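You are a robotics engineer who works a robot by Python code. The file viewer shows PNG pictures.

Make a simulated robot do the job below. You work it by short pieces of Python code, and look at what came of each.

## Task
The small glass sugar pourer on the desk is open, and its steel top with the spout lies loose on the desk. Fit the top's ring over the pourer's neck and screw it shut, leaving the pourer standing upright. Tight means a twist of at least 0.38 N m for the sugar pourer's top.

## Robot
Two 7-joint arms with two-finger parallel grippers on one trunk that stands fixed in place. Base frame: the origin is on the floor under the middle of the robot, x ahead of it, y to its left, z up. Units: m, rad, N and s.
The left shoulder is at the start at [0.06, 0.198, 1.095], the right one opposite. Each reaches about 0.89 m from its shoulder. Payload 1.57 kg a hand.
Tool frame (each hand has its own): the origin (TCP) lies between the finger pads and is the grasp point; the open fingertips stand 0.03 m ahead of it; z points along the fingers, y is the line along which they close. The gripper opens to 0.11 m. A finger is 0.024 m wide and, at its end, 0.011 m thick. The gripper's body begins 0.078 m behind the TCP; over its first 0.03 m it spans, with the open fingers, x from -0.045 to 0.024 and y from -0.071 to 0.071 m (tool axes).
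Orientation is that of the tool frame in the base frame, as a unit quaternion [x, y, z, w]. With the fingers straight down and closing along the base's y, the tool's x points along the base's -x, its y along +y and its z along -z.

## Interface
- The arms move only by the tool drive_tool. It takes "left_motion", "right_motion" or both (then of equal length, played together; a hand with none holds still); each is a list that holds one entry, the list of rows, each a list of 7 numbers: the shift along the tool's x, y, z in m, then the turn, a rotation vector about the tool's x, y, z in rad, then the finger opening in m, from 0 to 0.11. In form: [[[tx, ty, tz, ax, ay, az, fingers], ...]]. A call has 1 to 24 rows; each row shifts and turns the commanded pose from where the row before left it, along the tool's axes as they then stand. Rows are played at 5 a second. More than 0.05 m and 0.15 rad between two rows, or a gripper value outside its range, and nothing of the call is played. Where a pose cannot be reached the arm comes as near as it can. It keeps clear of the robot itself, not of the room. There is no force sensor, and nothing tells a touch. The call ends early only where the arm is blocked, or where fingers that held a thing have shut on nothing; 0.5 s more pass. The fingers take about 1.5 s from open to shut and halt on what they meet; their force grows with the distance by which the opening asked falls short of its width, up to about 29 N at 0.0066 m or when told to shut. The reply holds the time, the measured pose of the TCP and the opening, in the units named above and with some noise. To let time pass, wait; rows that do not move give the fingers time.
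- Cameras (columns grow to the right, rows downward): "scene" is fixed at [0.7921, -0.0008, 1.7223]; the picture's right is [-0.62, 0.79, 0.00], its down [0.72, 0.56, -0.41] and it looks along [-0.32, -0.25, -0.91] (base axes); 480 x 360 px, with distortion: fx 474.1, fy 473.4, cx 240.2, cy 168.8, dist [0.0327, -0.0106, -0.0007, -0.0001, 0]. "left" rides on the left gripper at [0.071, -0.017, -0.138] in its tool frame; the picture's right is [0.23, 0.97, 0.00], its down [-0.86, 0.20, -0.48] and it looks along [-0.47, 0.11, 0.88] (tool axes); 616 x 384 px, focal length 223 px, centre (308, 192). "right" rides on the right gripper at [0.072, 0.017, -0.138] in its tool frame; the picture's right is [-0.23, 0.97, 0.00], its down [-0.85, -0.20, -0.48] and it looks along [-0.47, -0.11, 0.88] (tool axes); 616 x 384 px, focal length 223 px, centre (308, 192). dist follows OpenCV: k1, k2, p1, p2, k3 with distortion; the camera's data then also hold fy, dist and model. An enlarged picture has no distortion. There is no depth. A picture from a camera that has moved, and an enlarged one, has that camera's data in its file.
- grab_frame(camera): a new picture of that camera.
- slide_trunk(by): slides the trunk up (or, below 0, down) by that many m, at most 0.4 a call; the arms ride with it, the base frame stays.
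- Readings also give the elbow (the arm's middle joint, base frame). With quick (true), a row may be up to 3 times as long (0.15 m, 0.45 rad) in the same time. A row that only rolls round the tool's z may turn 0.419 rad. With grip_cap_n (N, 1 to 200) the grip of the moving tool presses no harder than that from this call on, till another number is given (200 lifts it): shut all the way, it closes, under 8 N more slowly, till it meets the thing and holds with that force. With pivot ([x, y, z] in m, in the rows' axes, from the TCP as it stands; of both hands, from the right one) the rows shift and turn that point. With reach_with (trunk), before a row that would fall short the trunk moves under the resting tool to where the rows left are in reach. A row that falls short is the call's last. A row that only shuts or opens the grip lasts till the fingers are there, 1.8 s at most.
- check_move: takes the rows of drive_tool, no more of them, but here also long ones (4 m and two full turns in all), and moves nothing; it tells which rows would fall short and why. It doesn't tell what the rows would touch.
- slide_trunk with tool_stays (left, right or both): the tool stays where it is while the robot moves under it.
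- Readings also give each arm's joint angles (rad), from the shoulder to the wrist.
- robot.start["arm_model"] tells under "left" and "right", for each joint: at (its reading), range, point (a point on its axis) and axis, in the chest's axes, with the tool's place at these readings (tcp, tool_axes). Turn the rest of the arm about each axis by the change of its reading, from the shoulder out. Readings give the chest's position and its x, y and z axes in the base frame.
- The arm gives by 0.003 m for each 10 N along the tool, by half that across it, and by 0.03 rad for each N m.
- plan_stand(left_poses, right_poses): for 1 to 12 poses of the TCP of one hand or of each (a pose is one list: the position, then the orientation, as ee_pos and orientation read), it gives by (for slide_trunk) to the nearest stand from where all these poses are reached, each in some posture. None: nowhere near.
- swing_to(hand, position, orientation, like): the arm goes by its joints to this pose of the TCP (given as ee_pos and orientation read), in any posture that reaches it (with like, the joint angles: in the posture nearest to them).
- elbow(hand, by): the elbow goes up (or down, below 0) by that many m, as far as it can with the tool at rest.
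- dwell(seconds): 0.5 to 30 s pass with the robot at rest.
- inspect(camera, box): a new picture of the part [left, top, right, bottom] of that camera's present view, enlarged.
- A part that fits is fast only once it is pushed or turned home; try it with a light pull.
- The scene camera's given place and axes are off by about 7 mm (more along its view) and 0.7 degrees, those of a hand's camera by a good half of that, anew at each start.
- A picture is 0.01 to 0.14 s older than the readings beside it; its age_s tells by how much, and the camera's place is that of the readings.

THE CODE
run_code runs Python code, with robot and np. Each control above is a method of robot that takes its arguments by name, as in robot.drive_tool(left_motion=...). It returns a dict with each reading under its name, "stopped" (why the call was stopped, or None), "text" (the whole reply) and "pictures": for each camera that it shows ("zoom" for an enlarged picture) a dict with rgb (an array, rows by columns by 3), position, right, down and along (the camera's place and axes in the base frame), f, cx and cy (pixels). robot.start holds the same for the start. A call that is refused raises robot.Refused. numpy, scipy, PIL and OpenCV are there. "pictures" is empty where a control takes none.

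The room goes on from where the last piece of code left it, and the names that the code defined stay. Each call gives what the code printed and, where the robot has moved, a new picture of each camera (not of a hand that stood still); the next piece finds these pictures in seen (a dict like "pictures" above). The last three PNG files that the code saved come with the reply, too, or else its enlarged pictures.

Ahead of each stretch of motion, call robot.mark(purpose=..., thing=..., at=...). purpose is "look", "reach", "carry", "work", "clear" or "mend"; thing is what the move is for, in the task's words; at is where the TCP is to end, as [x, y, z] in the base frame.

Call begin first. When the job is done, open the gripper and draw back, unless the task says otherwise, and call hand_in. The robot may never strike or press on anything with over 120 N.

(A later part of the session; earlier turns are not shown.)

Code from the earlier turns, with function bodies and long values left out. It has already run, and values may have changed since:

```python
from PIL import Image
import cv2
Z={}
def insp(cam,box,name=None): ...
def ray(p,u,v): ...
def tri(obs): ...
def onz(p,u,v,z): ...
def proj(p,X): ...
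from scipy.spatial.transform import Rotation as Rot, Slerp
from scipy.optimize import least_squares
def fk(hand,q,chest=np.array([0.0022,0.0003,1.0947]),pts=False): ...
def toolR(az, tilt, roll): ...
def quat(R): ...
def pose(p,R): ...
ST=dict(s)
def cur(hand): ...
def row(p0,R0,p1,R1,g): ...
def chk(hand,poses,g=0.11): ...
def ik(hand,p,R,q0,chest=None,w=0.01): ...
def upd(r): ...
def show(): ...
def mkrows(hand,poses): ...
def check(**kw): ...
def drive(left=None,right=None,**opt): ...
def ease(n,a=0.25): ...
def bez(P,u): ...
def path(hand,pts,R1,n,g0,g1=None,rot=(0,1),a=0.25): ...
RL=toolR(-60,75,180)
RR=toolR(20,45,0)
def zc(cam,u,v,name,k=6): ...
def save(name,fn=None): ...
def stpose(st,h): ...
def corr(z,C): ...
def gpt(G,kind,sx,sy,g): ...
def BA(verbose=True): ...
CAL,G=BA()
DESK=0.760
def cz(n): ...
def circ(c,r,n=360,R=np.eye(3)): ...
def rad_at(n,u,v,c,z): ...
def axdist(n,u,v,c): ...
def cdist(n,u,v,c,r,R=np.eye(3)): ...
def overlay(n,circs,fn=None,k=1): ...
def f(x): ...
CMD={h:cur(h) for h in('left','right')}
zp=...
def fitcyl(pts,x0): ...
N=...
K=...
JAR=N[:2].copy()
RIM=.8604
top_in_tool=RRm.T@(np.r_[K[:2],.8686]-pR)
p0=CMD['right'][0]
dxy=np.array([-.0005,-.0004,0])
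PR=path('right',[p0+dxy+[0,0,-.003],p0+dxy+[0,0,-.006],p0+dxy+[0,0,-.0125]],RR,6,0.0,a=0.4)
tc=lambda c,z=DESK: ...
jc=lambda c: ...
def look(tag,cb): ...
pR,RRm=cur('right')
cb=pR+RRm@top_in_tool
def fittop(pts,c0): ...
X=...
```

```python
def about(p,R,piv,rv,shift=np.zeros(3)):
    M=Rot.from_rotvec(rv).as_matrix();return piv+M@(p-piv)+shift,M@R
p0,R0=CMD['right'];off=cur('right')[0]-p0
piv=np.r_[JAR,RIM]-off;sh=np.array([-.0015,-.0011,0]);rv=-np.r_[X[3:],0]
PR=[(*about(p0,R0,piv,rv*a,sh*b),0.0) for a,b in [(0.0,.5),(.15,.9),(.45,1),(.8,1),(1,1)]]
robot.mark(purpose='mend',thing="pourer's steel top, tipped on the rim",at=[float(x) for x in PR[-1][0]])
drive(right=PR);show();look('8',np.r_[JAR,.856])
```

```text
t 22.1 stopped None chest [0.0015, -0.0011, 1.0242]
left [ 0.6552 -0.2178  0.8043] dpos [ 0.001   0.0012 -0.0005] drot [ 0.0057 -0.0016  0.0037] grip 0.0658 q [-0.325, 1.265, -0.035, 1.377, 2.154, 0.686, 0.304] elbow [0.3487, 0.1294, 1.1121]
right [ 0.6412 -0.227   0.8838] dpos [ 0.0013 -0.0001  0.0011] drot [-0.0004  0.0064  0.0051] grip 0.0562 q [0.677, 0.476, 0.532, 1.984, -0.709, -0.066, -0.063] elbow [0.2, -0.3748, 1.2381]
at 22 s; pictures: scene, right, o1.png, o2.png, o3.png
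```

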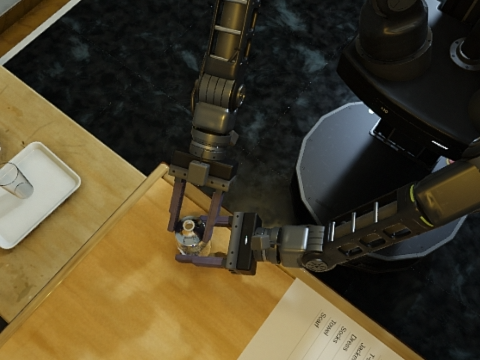

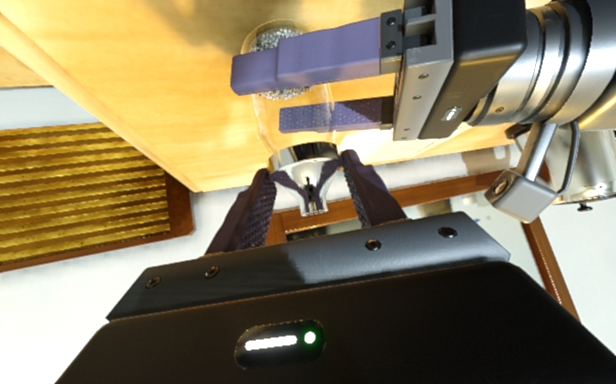

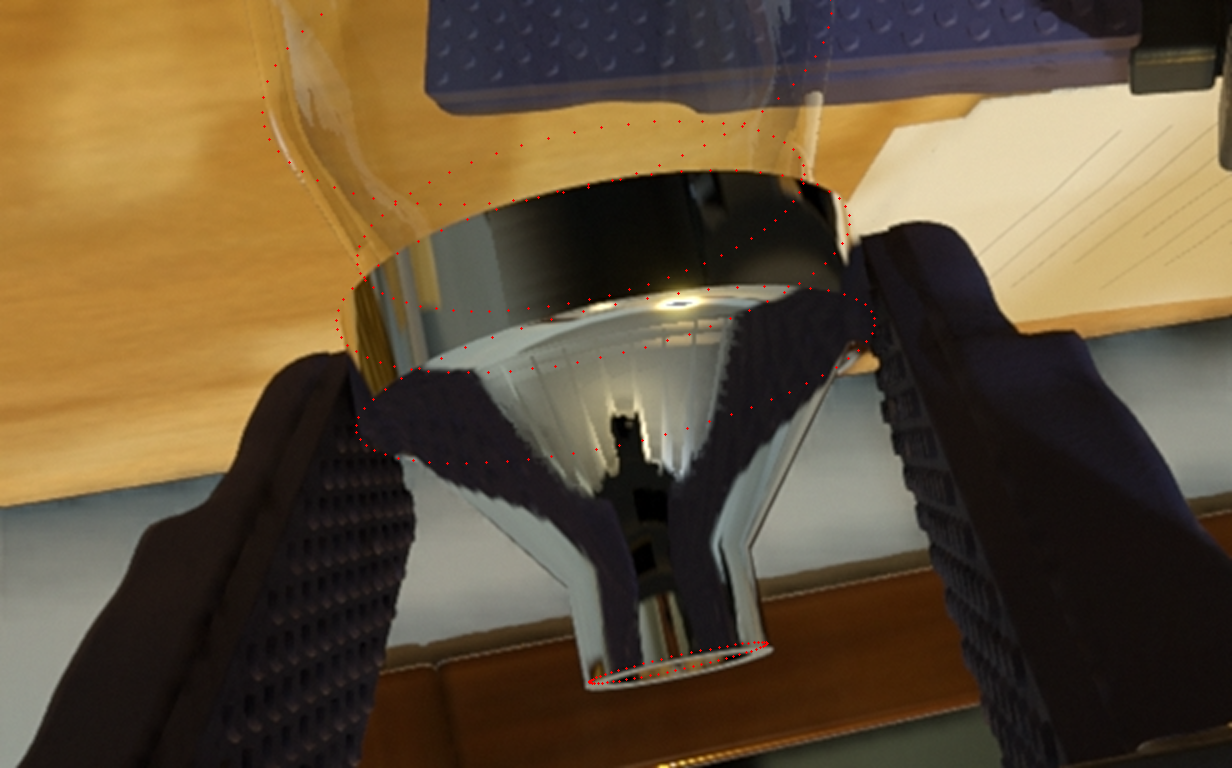

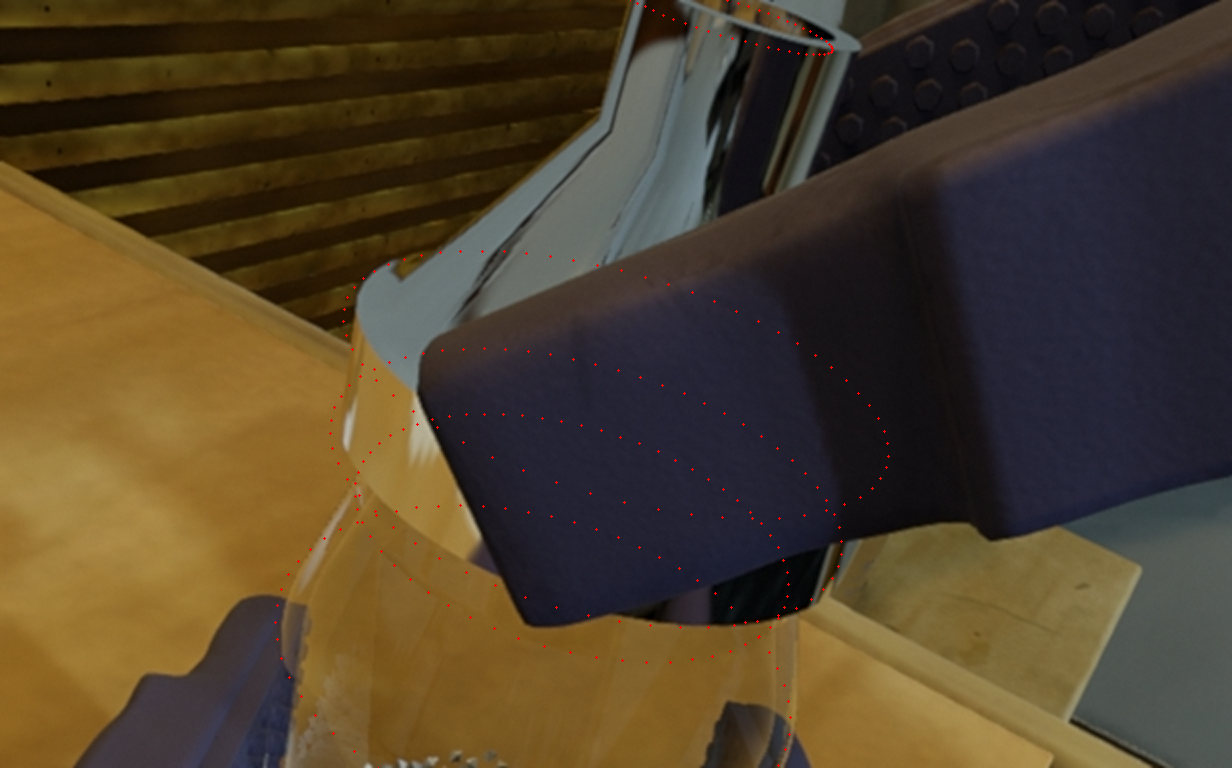

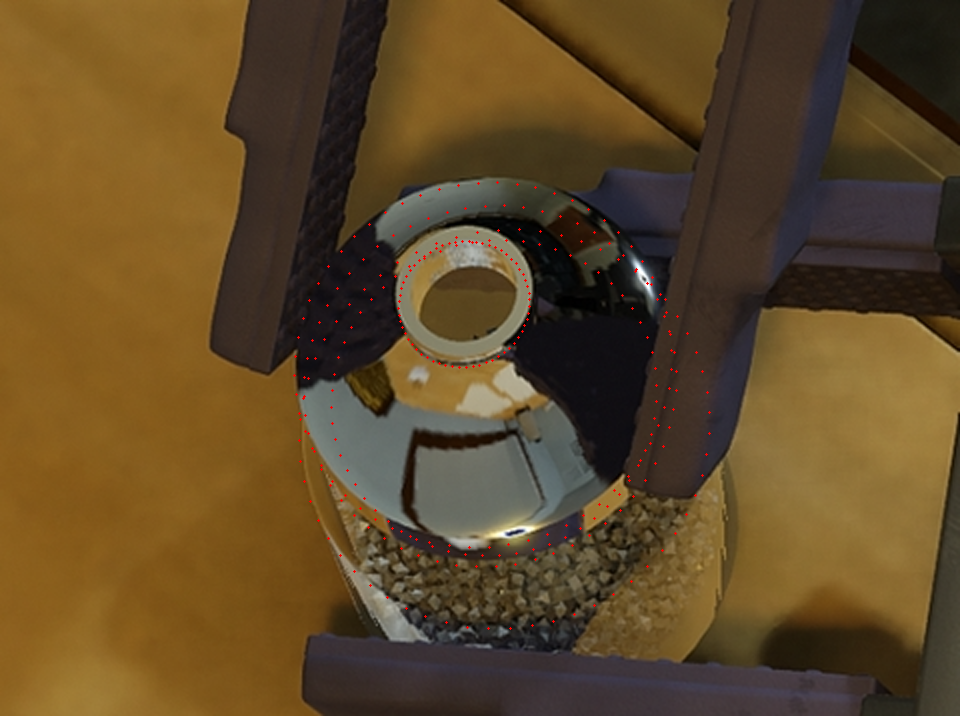

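```python
X=fittop([('s8','c',464,292),('r8','c',680,667),('r8','b',700,171),('r8','b',500,209),('r8','b',370,274),('r8','b',825,189),('r8','t',740,284),('r8','t',480,341),
('l8','b',720,626),('l8','b',810,607),('l8','b',430,540),('l8','t',356,305),('s8','t',470,539),('s8','t',297,360),('s8','t',480,179)],cb)
print(Rot.from_matrix(cur('left')[1]@RL.T).as_rotvec())
```

```text
centre [ 0.6558 -0.2201  0.8568] off [-0.0008 -0.    ] tilt deg [ 0.6239 -0.9615] [ 0.49  0.1  -0.19  0.2   0.05  0.25  0.2  -0.03 -0.33  0.06 -0.03 -0.16
  0.05  0.28  0.06 -0.01  0.31]
[ 0.0057 -0.0016  0.0037]
at 22 s; pictures: none, as the robot has not moved
```

```python
def upright(az_end,zt=.884):
    p0,R0=CMD['right'];off=np.array([.001,0,0.0005])
    c0=np.r_[JAR,.863]-off
    a0=R0.T@(c0-p0);a1=np.array([0,0,zt-.863])
    z=R0[:,2];t0=np.degrees(np.arccos(-z[2]));az0=np.degrees(np.arctan2(z[1],z[0]))
    E=Rot.from_matrix(toolR(az0,t0,0).T@R0).as_rotvec()
    P=[(p0,R0,0.082)]
    n=11;U=np.cumsum([.4,.8]+[1]*(n-2));U=U/U[-1]
    for u in U:
        w=np.sin(u*np.pi/2);R=toolR(az0+52*(1-np.cos(u*np.pi/2)),t0*(1-w),0)@Rot.from_rotvec(E*(1-w)).as_matrix()
        P.append((c0+[0,0,.004*np.sin(np.pi*w)]-R@(a0*(1-w)+a1*w),R,0.082))
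    az=az0+52;V=np.cumsum([.7,1,1,1,.8,.4]);V=V/V[-1]
    for v in V: P.append((P[-1][0],toolR(az+(az_end-az)*v,0,0),0.082))
    return P
for aze in (140,150,160,170):
    P=upright(aze);print(aze);check(right=P)
q=np.array(ST['right_joint angles'])
for p,R,g in upright(155):
    q,e1,e2=ik('right',p,R,q);print(p,q,[round((p+R@np.array([sx*.012,sy*.045,.03]))[2],4) for sx in(1,-1) for sy in(1,-1)])
```

```text
140
right_motion 18 0.003360088885688443 0.23706890672826608
every row is in reach
150
right_motion 18 0.003360088885688443 0.27268787105468095
every row is in reach
160
right_motion 18 0.003360088885688443 0.30830683538109616
every row is in reach
170
right_motion 18 0.003360088885688443 0.34392579970751097
every row is in reach
[ 0.6399 -0.2269  0.8827] [ 0.664   0.479   0.513   1.9871 -0.7029 -0.0813 -0.0661] [np.float64(0.8563), np.float64(0.8536), np.float64(0.8754), np.float64(0.8727)]
[ 0.641  -0.2265  0.884 ] [ 0.6472  0.4775  0.5239  1.9525 -0.6958  0.013  -0.0596] [np.float64(0.8566), np.float64(0.8541), np.float64(0.8747), np.float64(0.8723)]
[ 0.6432 -0.2257  0.8861] [ 0.625   0.494   0.5578  1.8681 -0.6737  0.2075 -0.0778] [np.float64(0.857), np.float64(0.855), np.float64(0.8733), np.float64(0.8714)]
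[ 0.6459 -0.2249  0.888 ] [ 0.5836  0.5386  0.5823  1.7408 -0.6496  0.4448 -0.1277] [np.float64(0.8572), np.float64(0.8559), np.float64(0.871), np.float64(0.8697)]
[ 0.6484 -0.2242  0.8888] [ 0.5283  0.6023  0.5886  1.5983 -0.6425  0.6675 -0.1922] [np.float64(0.857), np.float64(0.8562), np.float64(0.8682), np.float64(0.8673)]
[ 0.6506 -0.2235  0.8885] [ 0.466   0.6768  0.5844  1.4503 -0.6505  0.8695 -0.2714] [np.float64(0.8565), np.float64(0.856), np.float64(0.865), np.float64(0.8645)]
[ 0.6524 -0.2227  0.8876] [ 0.4025  0.7542  0.5749  1.3064 -0.6704  1.0454 -0.3658] [np.float64(0.8557), np.float64(0.8554), np.float64(0.8618), np.float64(0.8616)]
[ 0.6537 -0.222   0.8864] [ 0.3433  0.8266  0.5642  1.1767 -0.6988  1.1901 -0.4745] [np.float64(0.8549), np.float64(0.8548), np.float64(0.8589), np.float64(0.8588)]
[ 0.6547 -0.2213  0.8853] [ 0.2934  0.8873  0.5553  1.0718 -0.7322  1.2995 -0.5946] [np.float64(0.8543), np.float64(0.8542), np.float64(0.8566), np.float64(0.8565)]
[ 0.6553 -0.2207  0.8843] [ 0.2577  0.9308  0.5512  1.0001 -0.766   1.3722 -0.7218] [np.float64(0.8538), np.float64(0.8538), np.float64(0.8549), np.float64(0.8549)]
[ 0.6555 -0.2202  0.8837] [ 0.2392  0.9554  0.5547  0.9639 -0.7953  1.4111 -0.8522] [np.float64(0.8536), np.float64(0.8536), np.float64(0.8538), np.float64(0.8538)]
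[ 0.6556 -0.2201  0.8835] [ 0.2211  0.956   0.527   0.9551 -0.7827  1.4137 -0.996 ] [np.float64(0.8535), np.float64(0.8535), np.float64(0.8535), np.float64(0.8535)]
[ 0.6556 -0.2201  0.8835] [ 0.221   0.956   0.5269  0.9551 -0.7827  1.4137 -1.1994] [np.float64(0.8535), np.float64(0.8535), np.float64(0.8535), np.float64(0.8535)]
[ 0.6556 -0.2201  0.8835] [ 0.221   0.956   0.5269  0.9551 -0.7827  1.4137 -1.4898] [np.float64(0.8535), np.float64(0.8535), np.float64(0.8535), np.float64(0.8535)]
[ 0.6556 -0.2201  0.8835] [ 0.221   0.956   0.527   0.9551 -0.7827  1.4137 -1.7802] [np.float64(0.8535), np.float64(0.8535), np.float64(0.8535), np.float64(0.8535)]
[ 0.6556 -0.2201  0.8835] [ 0.2211  0.956   0.5272  0.9552 -0.7828  1.4137 -2.0706] [np.float64(0.8535), np.float64(0.8535), np.float64(0.8535), np.float64(0.8535)]
[ 0.6556 -0.2201  0.8835] [ 0.2211  0.956   0.5273  0.9554 -0.783   1.4137 -2.3029] [np.float64(0.8535), np.float64(0.8535), np.float64(0.8535), np.float64(0.8535)]
[ 0.6556 -0.2201  0.8835] [ 0.2212  0.956   0.5274  0.9554 -0.783   1.4137 -2.4191] [np.float64(0.8535), np.float64(0.8535), np.float64(0.8535), np.float64(0.8535)]
at 22 s; pictures: scene
```

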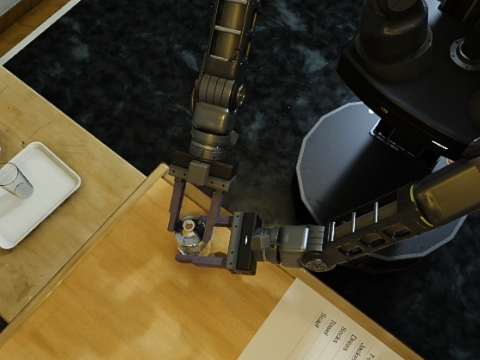

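```python
AZ=168
P=upright(AZ)
rows=np.array(mkrows('right',P));print(np.linalg.norm(rows[:,3:6],axis=1))
robot.mark(purpose='reach',thing="ring of the pourer's top, from above",at=[float(x) for x in P[-1][0]])
drive(right=P);show()
def look(tag,cb):
    zp('right',np.r_[JAR,.872],'r'+tag,3.);zp('left',np.r_[JAR,.870],'l'+tag,2.4);zp('scene',np.r_[JAR,.868],'s'+tag,6)
    for i,n in enumerate('rls'): overlay(n+tag,tc(cb[:2],cb[2])+jc(JAR),f'o{i+1}.png',2)
look('9',np.r_[JAR,.856])
```

```text
[0.     0.0566 0.1134 0.1422 0.1427 0.1431 0.1432 0.143  0.1425 0.1419
 0.141  0.1401 0.2358 0.3368 0.3368 0.3368 0.2694 0.1347]
t 26.8 stopped None chest [0.0031, -0.0019, 1.024]
left [ 0.6554 -0.2177  0.8042] dpos [ 0.0012  0.0013 -0.0006] drot [ 0.003  -0.      0.0016] grip 0.0658 q [-0.323, 1.267, -0.035, 1.375, 2.152, 0.684, 0.307] elbow [0.3487, 0.1294, 1.1121]
right [ 0.6568 -0.2204  0.8841] dpos [ 0.0012 -0.0003  0.0006] drot [0.0026 0.0058 0.0051] grip 0.0825 q [0.175, 0.932, 0.421, 0.953, -0.693, 1.393, -2.684] elbow [0.3258, -0.2808, 1.1608]
at 27 s; pictures: scene, right, o1.png, o2.png, o3.png
```

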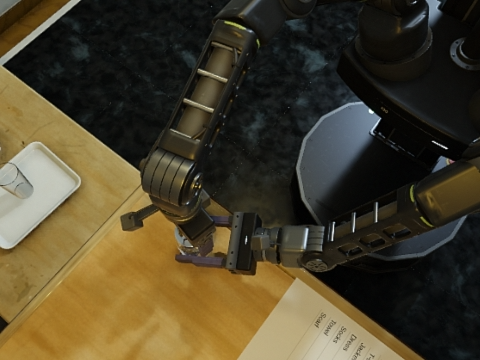

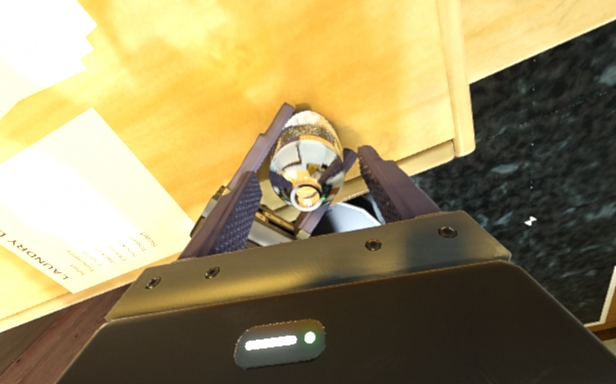

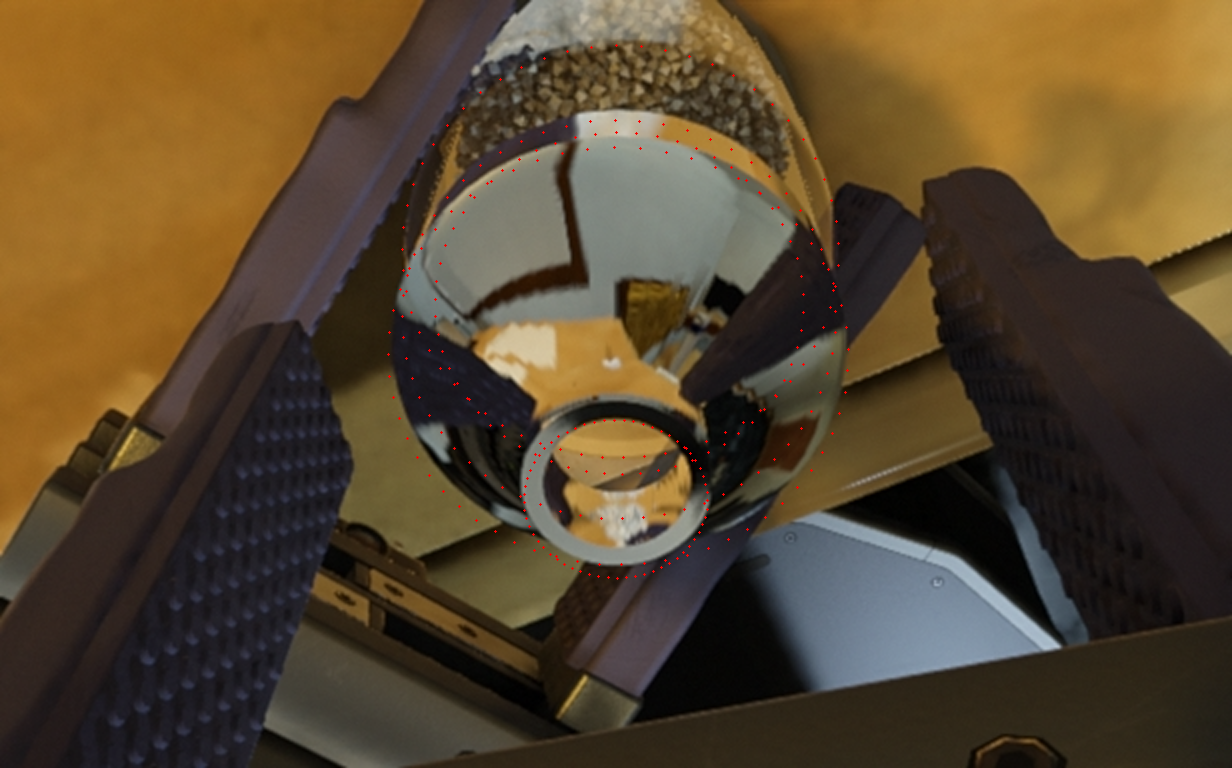

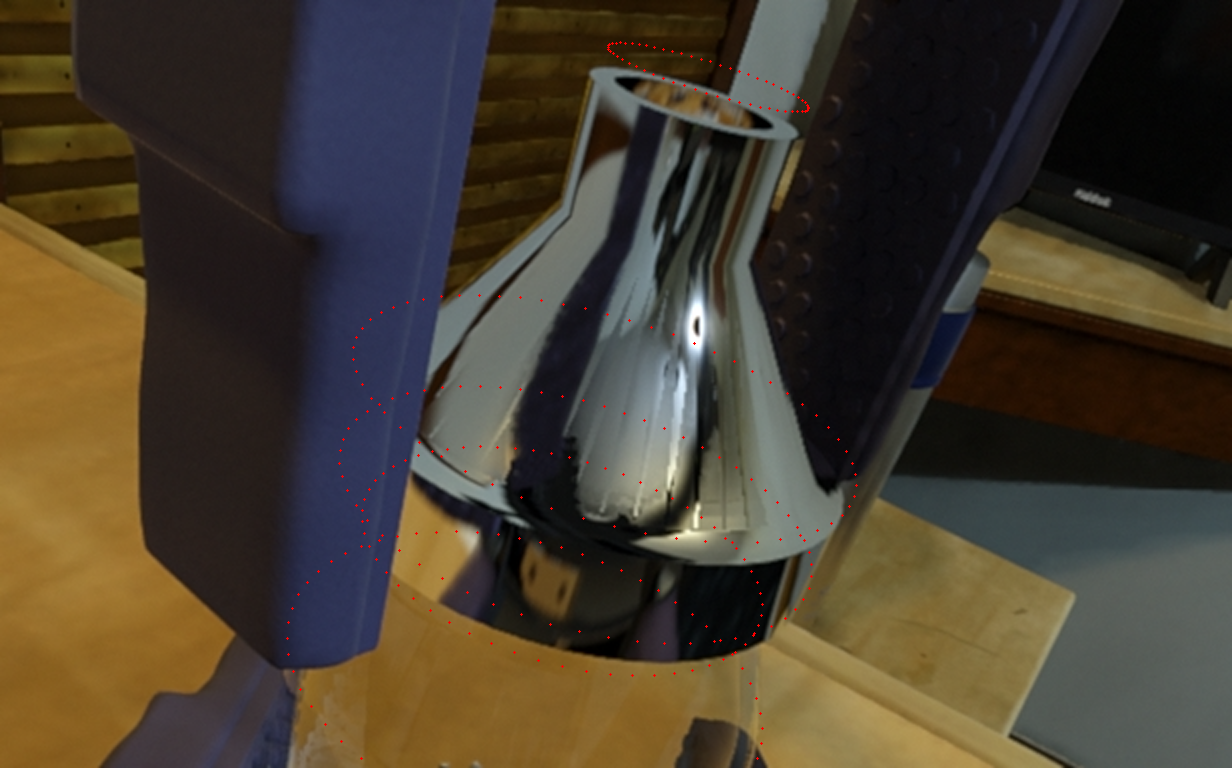

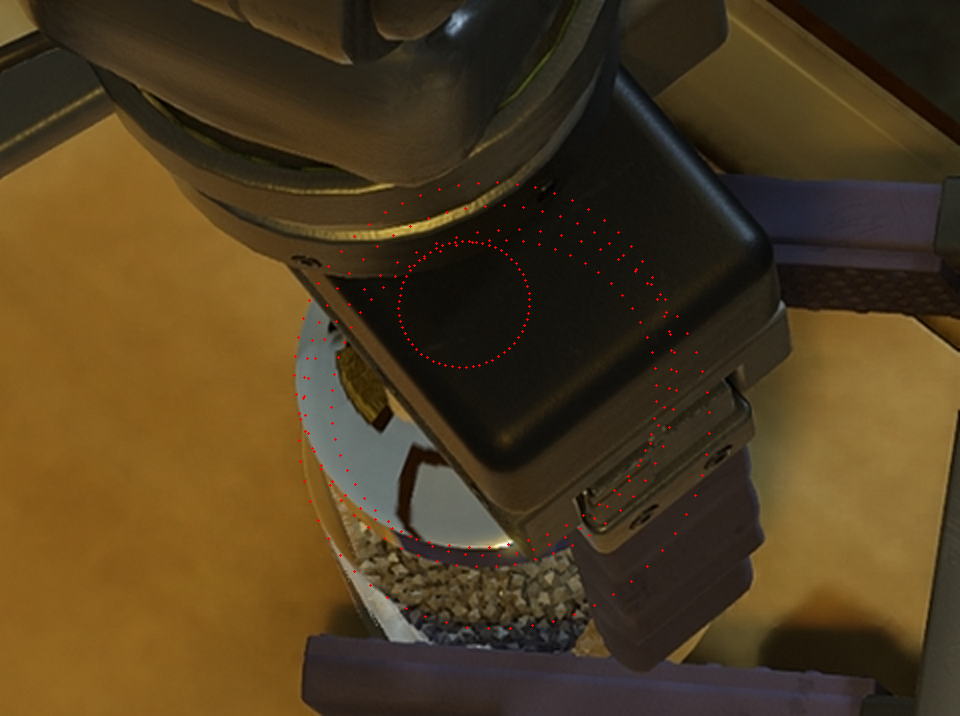

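```python
X=fittop([('l9','c',694,104),('r9','c',615,482),('r9','b',620,110),('r9','t',620,137),('r9','t',391,340),('r9','t',846,345),('r9','t',450,492),('r9','t',800,470),
('l9','b',660,661),('l9','b',500,630),('l9','b',760,643),('l9','t',720,566),('l9','t',845,505),('l9','t',450,497),('s9','t',470,547),('s9','t',295,370)],np.r_[JAR,.854])
print(tri([(cz('l9'),694/2,104/2),(cz('r9'),615/2,482/2)]))
```

```text
centre [ 0.6567 -0.2202  0.8533] off [ 0.0001 -0.0001] tilt deg [-0.137   0.5768] [-0.03  0.35 -0.13  0.26 -0.35 -0.16 -0.06 -0.09 -0.78  0.09  0.12 -0.01
  0.14 -0.29  0.   -0.55  0.88 -0.06]
(array([ 0.6574, -0.2204,  0.8971]), [0.0001, 0.0001])
at 27 s; pictures: none, as the robot has not moved
```

```python
def spout_pic(name):
    z=insp('left',[290,42,393,106],name);z['cam']='left';return z
print(proj(corr(dict(robot.grab_frame(camera='left')['pictures']['left'],cam='left'),CAL),np.r_[JAR,.897]))
def spout_pic(name): return zp('left',np.r_[JAR,.892],name,5)
spout_pic('sp0')
robot.mark(purpose='work',thing="pourer's top: screw it shut",at=[float(JAR[0]),float(JAR[1]),.879])
p0,R0=CMD['right'];p1=p0+[0,0,-.0025]
drive(right=[(p1,R0,0.074),(p1,R0,0.0)],grip_cap_n=15);show();spout_pic('sp1')
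def screw(deg,dz0,dz1,g=0.0,step=0.26,**opt):
    global AZ
    p,R=CMD['right'];a=np.radians(abs(deg));sg=np.sign(deg);P=[]
    e=min(.13,a/2);n=int(np.ceil((a-2*e)/step-1e-6))
    for da,dz in [(e,dz0)]+[((a-2*e)/max(n,1),0)]*n+[(e,dz1)]:
        p=p+[0,0,dz];R=R@Rot.from_rotvec([0,0,sg*da]).as_matrix();P.append((p,R,g))
    AZ-=deg
    return drive(right=P,**opt)
screw(110,-.001,-.0005);show();spout_pic('sp2')
for i,n in enumerate(('sp0','sp1','sp2')): overlay(n,[(np.r_[JAR,.8971],.0099)],f'o{i+1}.png',1)
```

```text
[[349.7665  45.3646]]
t 28.4 stopped None chest [0.0031, -0.0019, 1.0241]
left [ 0.6552 -0.218   0.8042] dpos [ 0.001   0.001  -0.0006] drot [ 0.0056  0.0021 -0.001 ] grip 0.0658 q [-0.325, 1.267, -0.035, 1.375, 2.154, 0.682, 0.307] elbow [0.3499, 0.1299, 1.1127]
right [ 0.6572 -0.2217  0.8827] dpos [ 0.0016 -0.0016  0.0017] drot [0.0026 0.0058 0.0051] grip 0.0567 q [0.175, 0.935, 0.421, 0.955, -0.693, 1.389, -2.686] elbow [0.3248, -0.2817, 1.1623]
t 30.7 stopped None chest [0.003, -0.0017, 1.0241]
left [ 0.6553 -0.218   0.8041] dpos [ 0.0011  0.001  -0.0007] drot [ 0.0068 -0.0022  0.0024] grip 0.0658 q [-0.325, 1.267, -0.035, 1.374, 2.152, 0.684, 0.304] elbow [0.3485, 0.1256, 1.1141]
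right [ 0.6568 -0.2209  0.8806] dpos [ 0.0012 -0.0008  0.0011] drot [ 0.0089  0.0004 -0.    ] grip 0.0564 q [0.031, 0.897, 0.106, 0.967, -0.442, 1.316, -0.855] elbow [0.3226, -0.2556, 1.1773]
at 31 s; pictures: scene, right, o1.png, o2.png, o3.png
```

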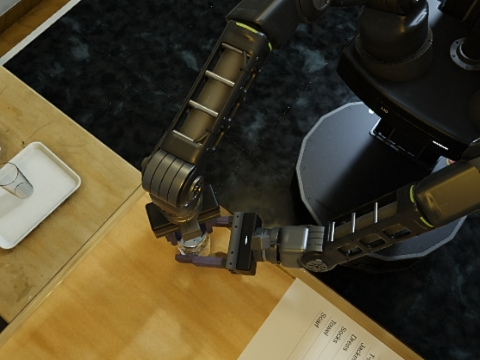

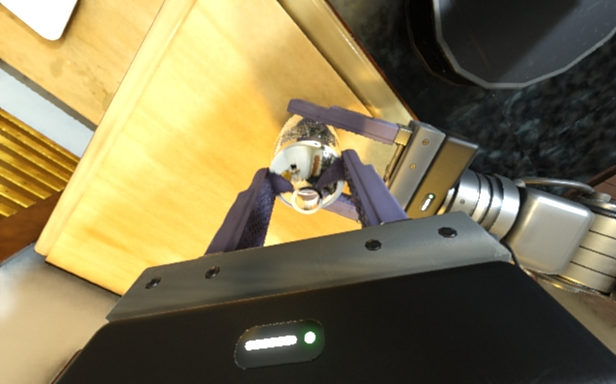

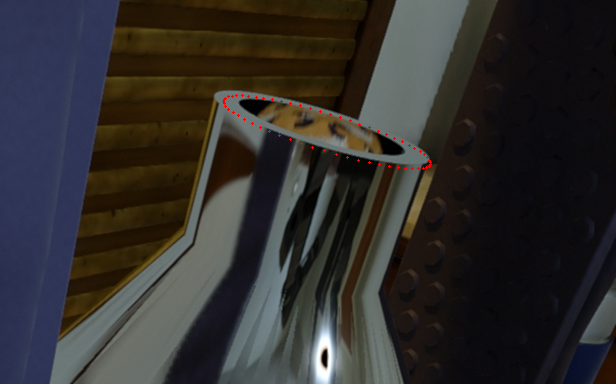

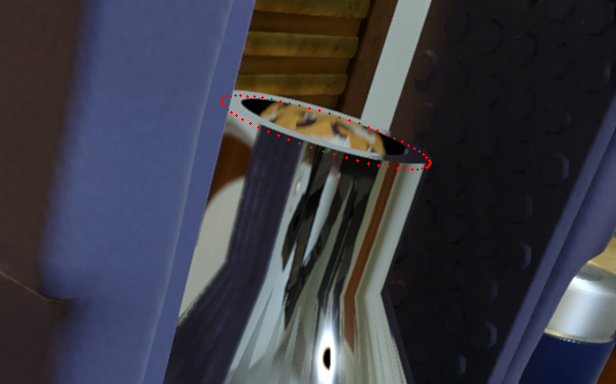

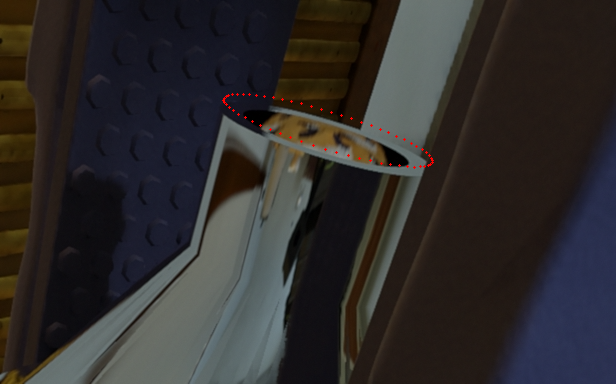

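```python
screw(100,-.0005,-.0005);show();spout_pic('sp3')
overlay('sp3',[(np.r_[JAR,.8971],.0099)],'o1.png',1)
zp('left',np.r_[JAR,.868],'l10',2.4);overlay('l10',tc(JAR,.8534)+jc(JAR),'o2.png',2)
zp('right',np.r_[JAR,.868],'r10',4);save('r10')
```

```text
t 32.6 stopped None chest [0.0029, -0.0017, 1.0241]
left [ 0.6551 -0.2178  0.8041] dpos [ 0.0009  0.0012 -0.0007] drot [ 0.006  -0.0036  0.003 ] grip 0.0658 q [-0.325, 1.267, -0.035, 1.374, 2.152, 0.686, 0.304] elbow [0.3485, 0.1256, 1.1141]
right [ 0.6567 -0.222   0.8809] dpos [ 0.0011 -0.0019  0.0024] drot [0.0033 0.003  0.0029] grip 0.0564 q [-0.12, 0.908, -0.202, 0.963, -0.195, 1.285, 0.782] elbow [0.3245, -0.2353, 1.1861]
at 33 s; pictures: scene, right, o1.png, o2.png, r10.png
```

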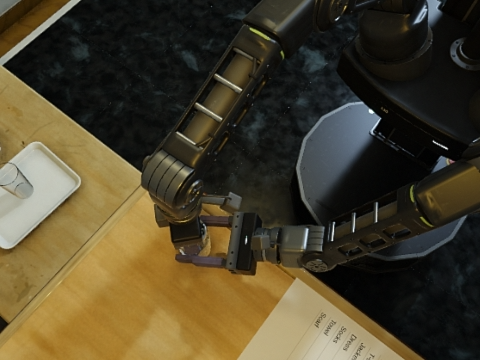

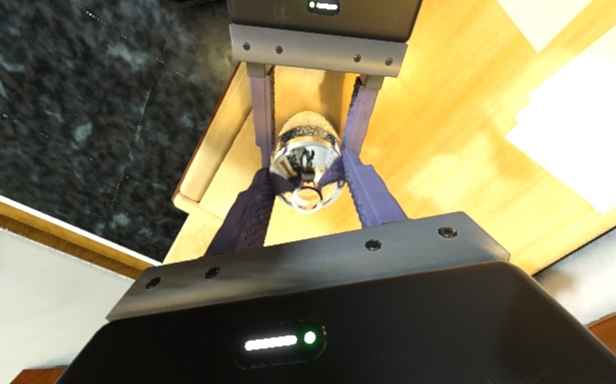

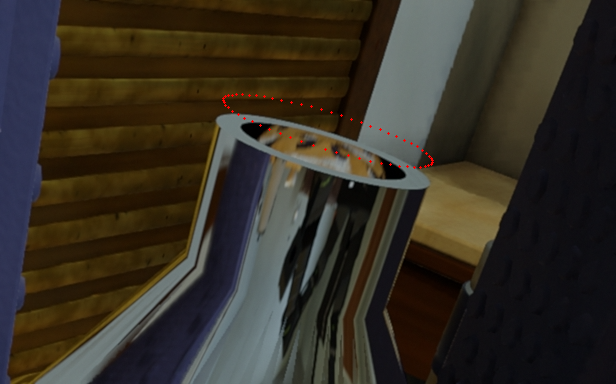

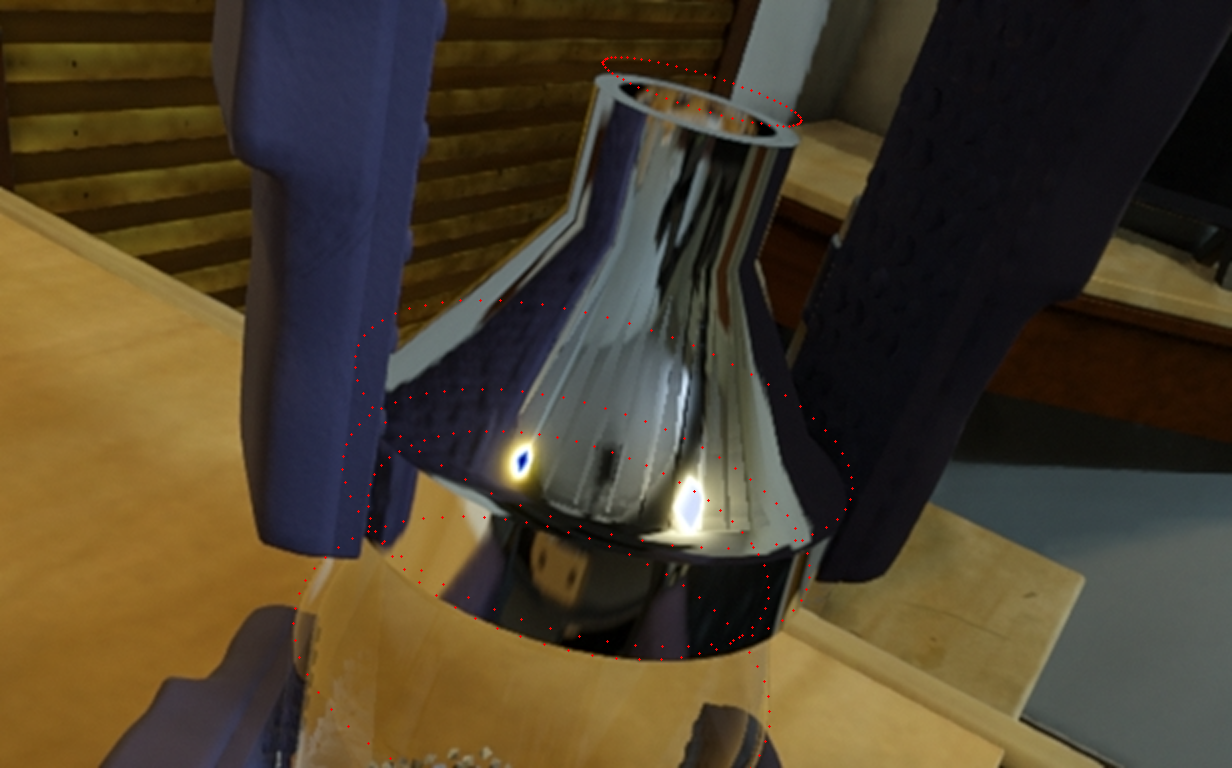

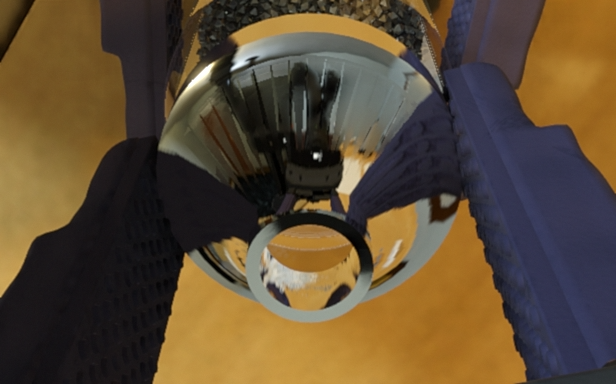

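```python
screw(112,0,-.0003);show();spout_pic('sp4')
overlay('sp4',[(np.r_[JAR,.8971],.0099)],'o1.png',1)
zp('left',np.r_[JAR,.868],'l11',2.4);overlay('l11',tc(JAR,.8534)+jc(JAR),'o2.png',2)
zp('right',np.r_[JAR,.868],'r11',4);save('r11')
```

```text
t 34.9 stopped None chest [0.003, -0.0017, 1.024]
left [ 0.6542 -0.2181  0.8046] dpos [ 0.      0.0009 -0.0002] drot [0.0028 0.0015 0.0062] grip 0.0652 q [-0.326, 1.265, -0.033, 1.381, 2.166, 0.682, 0.298] elbow [0.3497, 0.128, 1.1099]
right [ 0.6571 -0.2205  0.8794] dpos [ 0.0015 -0.0004  0.0012] drot [0.0045 0.0072 0.0061] grip 0.0571 q [-0.283, 0.967, -0.56, 0.953, 0.11, 1.288, 2.595] elbow [0.3264, -0.197, 1.186]
at 35 s; pictures: scene, right, o1.png, o2.png, r11.png
```

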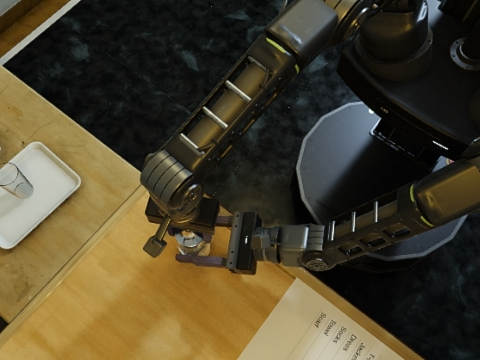

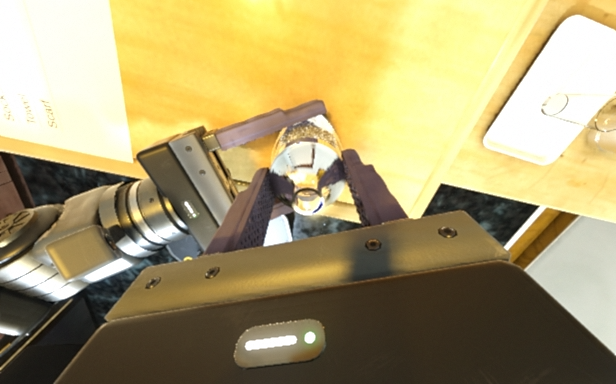

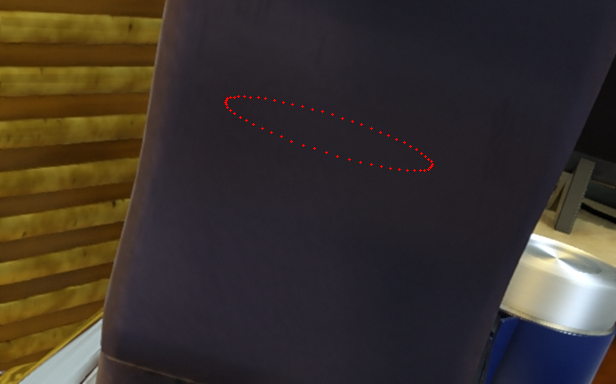

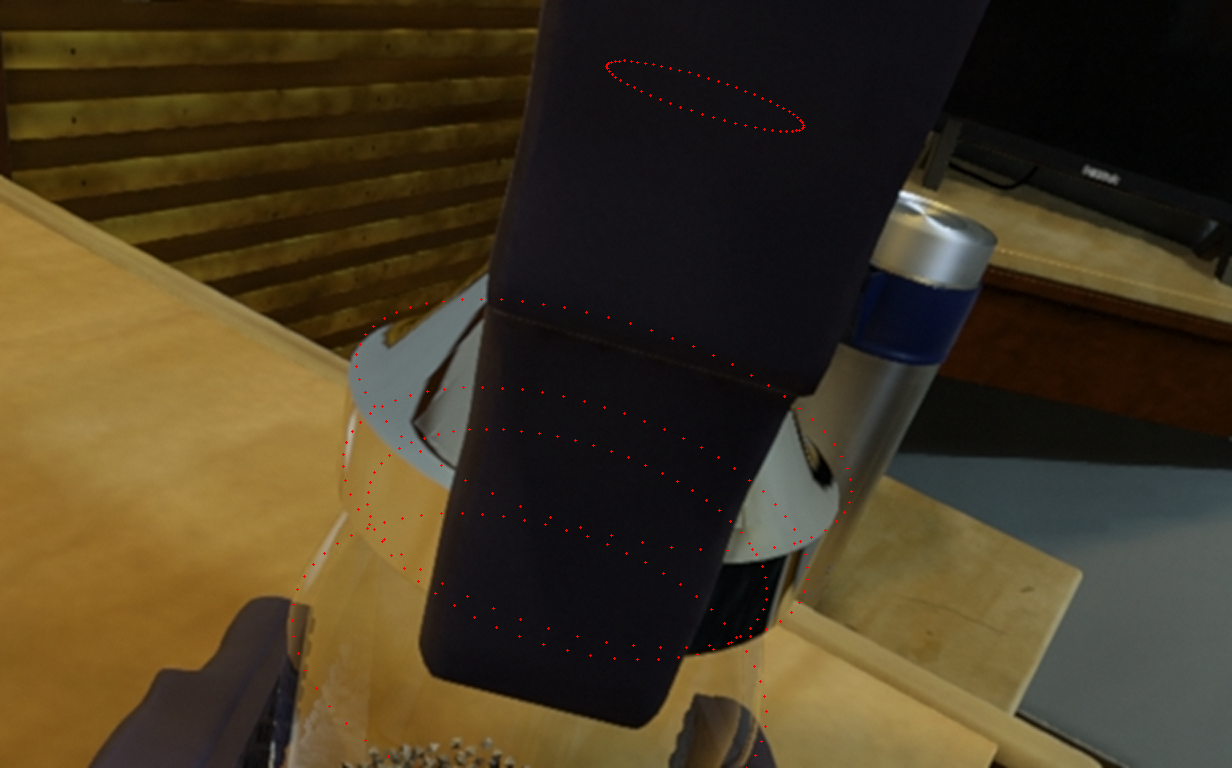

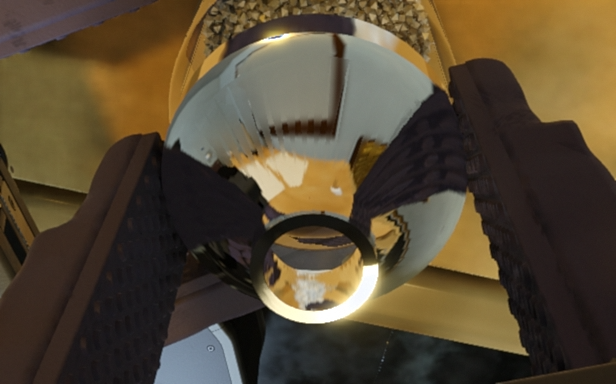

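```python
zp('left',np.r_[JAR,.775],'lg1',4);zp('scene',np.r_[JAR,.868],'s11',6)
def ortho(n,c,z,half=.036,N=400):
    g=np.linspace(-half,half,N);xx,yy=np.meshgrid(g,g)
    P=np.stack([c[0]-yy.ravel(),c[1]-xx.ravel(),np.full(N*N,z)],1)
    uv=proj(cz(n),P).reshape(N,N,2).astype(np.float32)
    return cv2.remap(Z[n]['rgb'],uv[...,0],uv[...,1],cv2.INTER_CUBIC)
J0=np.array([.6916,-.2235]);zg=.776
Image.fromarray(np.vstack([np.hstack([ortho('l_jar',J0,zg),ortho('lg1',JAR,zg),ortho('s_jar',J0,zg)]),np.hstack([ortho('s9',JAR,zg),ortho('s11',JAR,zg),ortho('s8',JAR,zg)])])).save('o1.png')
save('lg1');overlay('s11',[],'o2.png',2)
for n in ('l10','l11'): print(Z[n]['cx'],Z[n]['cy'],Z[n]['f'])
```

```text
254.1 398.1 533.9
250.4 393.6 534.6
at 35 s; pictures: o1.png, lg1.png, o2.png
```

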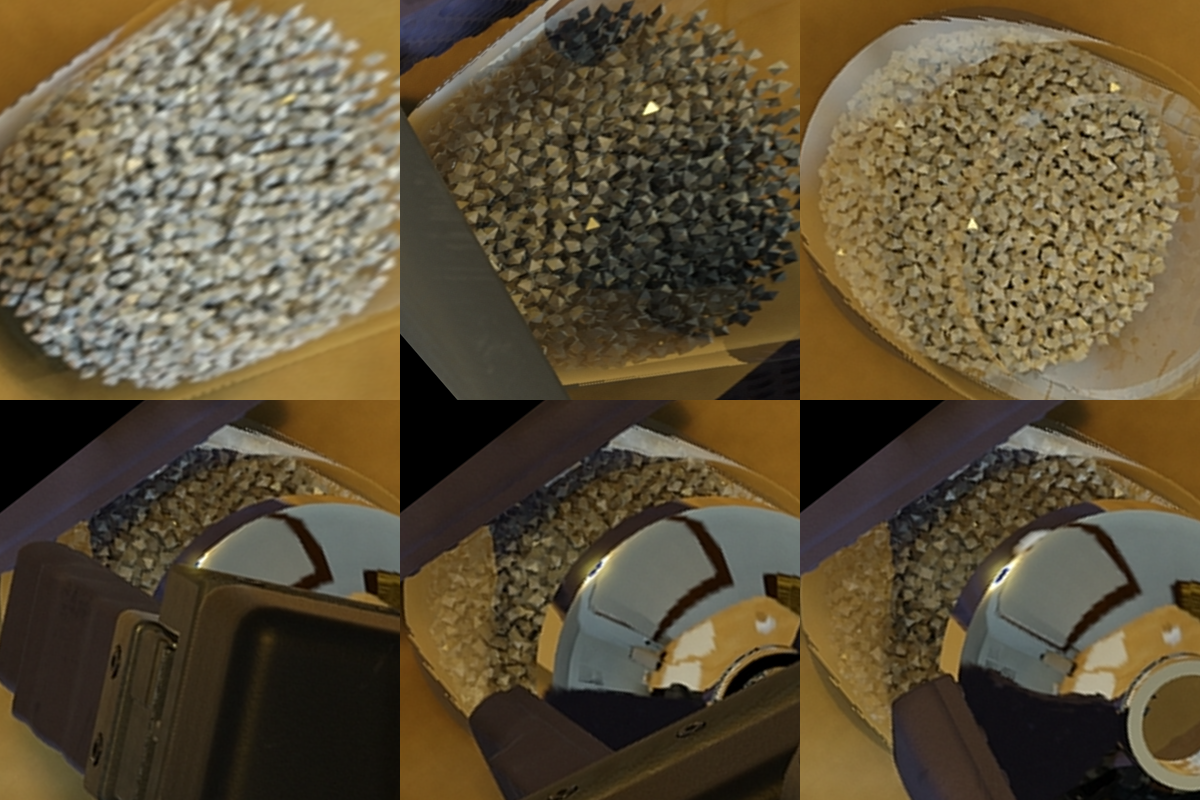

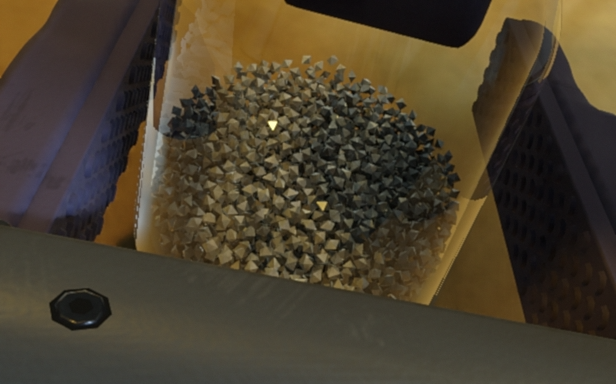

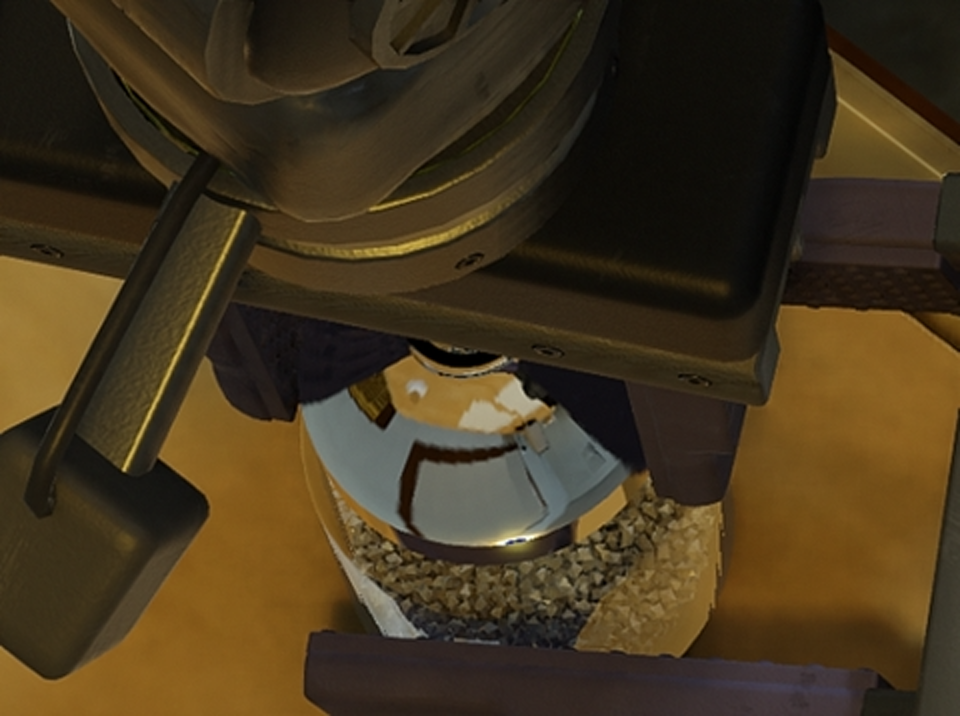

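```python
def hp(im,s1=1.2,s2=7):
    g=np.log(cv2.cvtColor(im,cv2.COLOR_RGB2GRAY).astype(np.float32)+10);h=cv2.GaussianBlur(g,(0,0),s1)-cv2.GaussianBlur(g,(0,0),s2)
    return h/np.sqrt(cv2.GaussianBlur(h*h,(0,0),10)+1e-3)
def rotfind(A,B,mask,pad=22,rng=np.arange(-180,180,1.)):
    a=hp(A);b=hp(B)*mask;out=[]
    for t in rng:
        ar=cv2.warpAffine(a,cv2.getRotationMatrix2D((199.5,199.5),float(t),1),(400,400))
        c=cv2.matchTemplate(np.pad(ar,pad),b.astype(np.float32),cv2.TM_CCORR)/mask.sum();i=np.unravel_index(c.argmax(),c.shape)
        out.append((round(float(c.max()),3),float(t),int(i[1]-pad),int(i[0]-pad)))
    return sorted(out,reverse=True)[:6]
m=np.zeros((400,400),np.uint8);cv2.fillPoly(m,[np.array([(25,180),(100,125),(190,60),(290,60),(300,85),(220,100),(150,160),(130,240),(110,280),(40,280)])],1)
for n in('s8','s11'): print(n,rotfind(ortho('s_jar',J0,zg),ortho(n,JAR,zg),m))
print('s8->s11',rotfind(ortho('s8',JAR,zg),ortho('s11',JAR,zg),m))
m2=np.zeros((400,400),np.uint8);cv2.circle(m2,(250,180),130,1,-1)
print('left',rotfind(ortho('l_jar',J0,zg),ortho('lg1',JAR,zg),m2))
def reproj(n,ref):
    a,b=Z[n],Z[ref];k=b['f']/a['f'];M=np.array([[k,0,b['cx']-k*a['cx']],[0,k,b['cy']-k*a['cy']]])
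    return cv2.warpAffine(a['rgb'],M,b['rgb'].shape[1::-1],flags=cv2.INTER_CUBIC)
Image.fromarray(cv2.resize(np.vstack([reproj(n,'lg1')[20:130,170:450] for n in('l10','l11','lg1')]),None,fx=3,fy=3,interpolation=cv2.INTER_CUBIC)).save('o1.png')
Image.fromarray(cv2.resize(np.hstack([reproj(n,'l10')[200:384,280:480] for n in('l9','l10','l11')]),None,fx=2.2,fy=2.2,interpolation=cv2.INTER_CUBIC)).save('o2.png')
```

```text
s8 [(0.613, 0.0, -4, -5), (0.532, -1.0, -3, -6), (0.463, 1.0, -4, -3), (0.347, -2.0, -3, -8), (0.299, 2.0, -4, -1), (0.237, 3.0, -3, 1)]
s11 [(0.548, -3.0, -8, -4), (0.53, -4.0, -7, -6), (0.405, -2.0, -9, -3), (0.375, -5.0, -7, -7), (0.263, -1.0, -8, 0), (0.242, 0.0, -7, 2)]
s8->s11 [(0.609, -3.0, -4, 0), (0.559, -4.0, -4, -1), (0.477, -2.0, -5, 2), (0.382, -5.0, -3, -2), (0.299, -1.0, -5, 4), (0.243, 0.0, -3, 7)]
left [(0.424, -4.0, 5, 1), (0.419, -3.0, 4, 0), (0.364, -5.0, 5, 2), (0.353, -2.0, 3, 0), (0.263, -6.0, 6, 3), (0.262, -1.0, 3, -1)]
at 35 s; pictures: o1.png, o2.png
```

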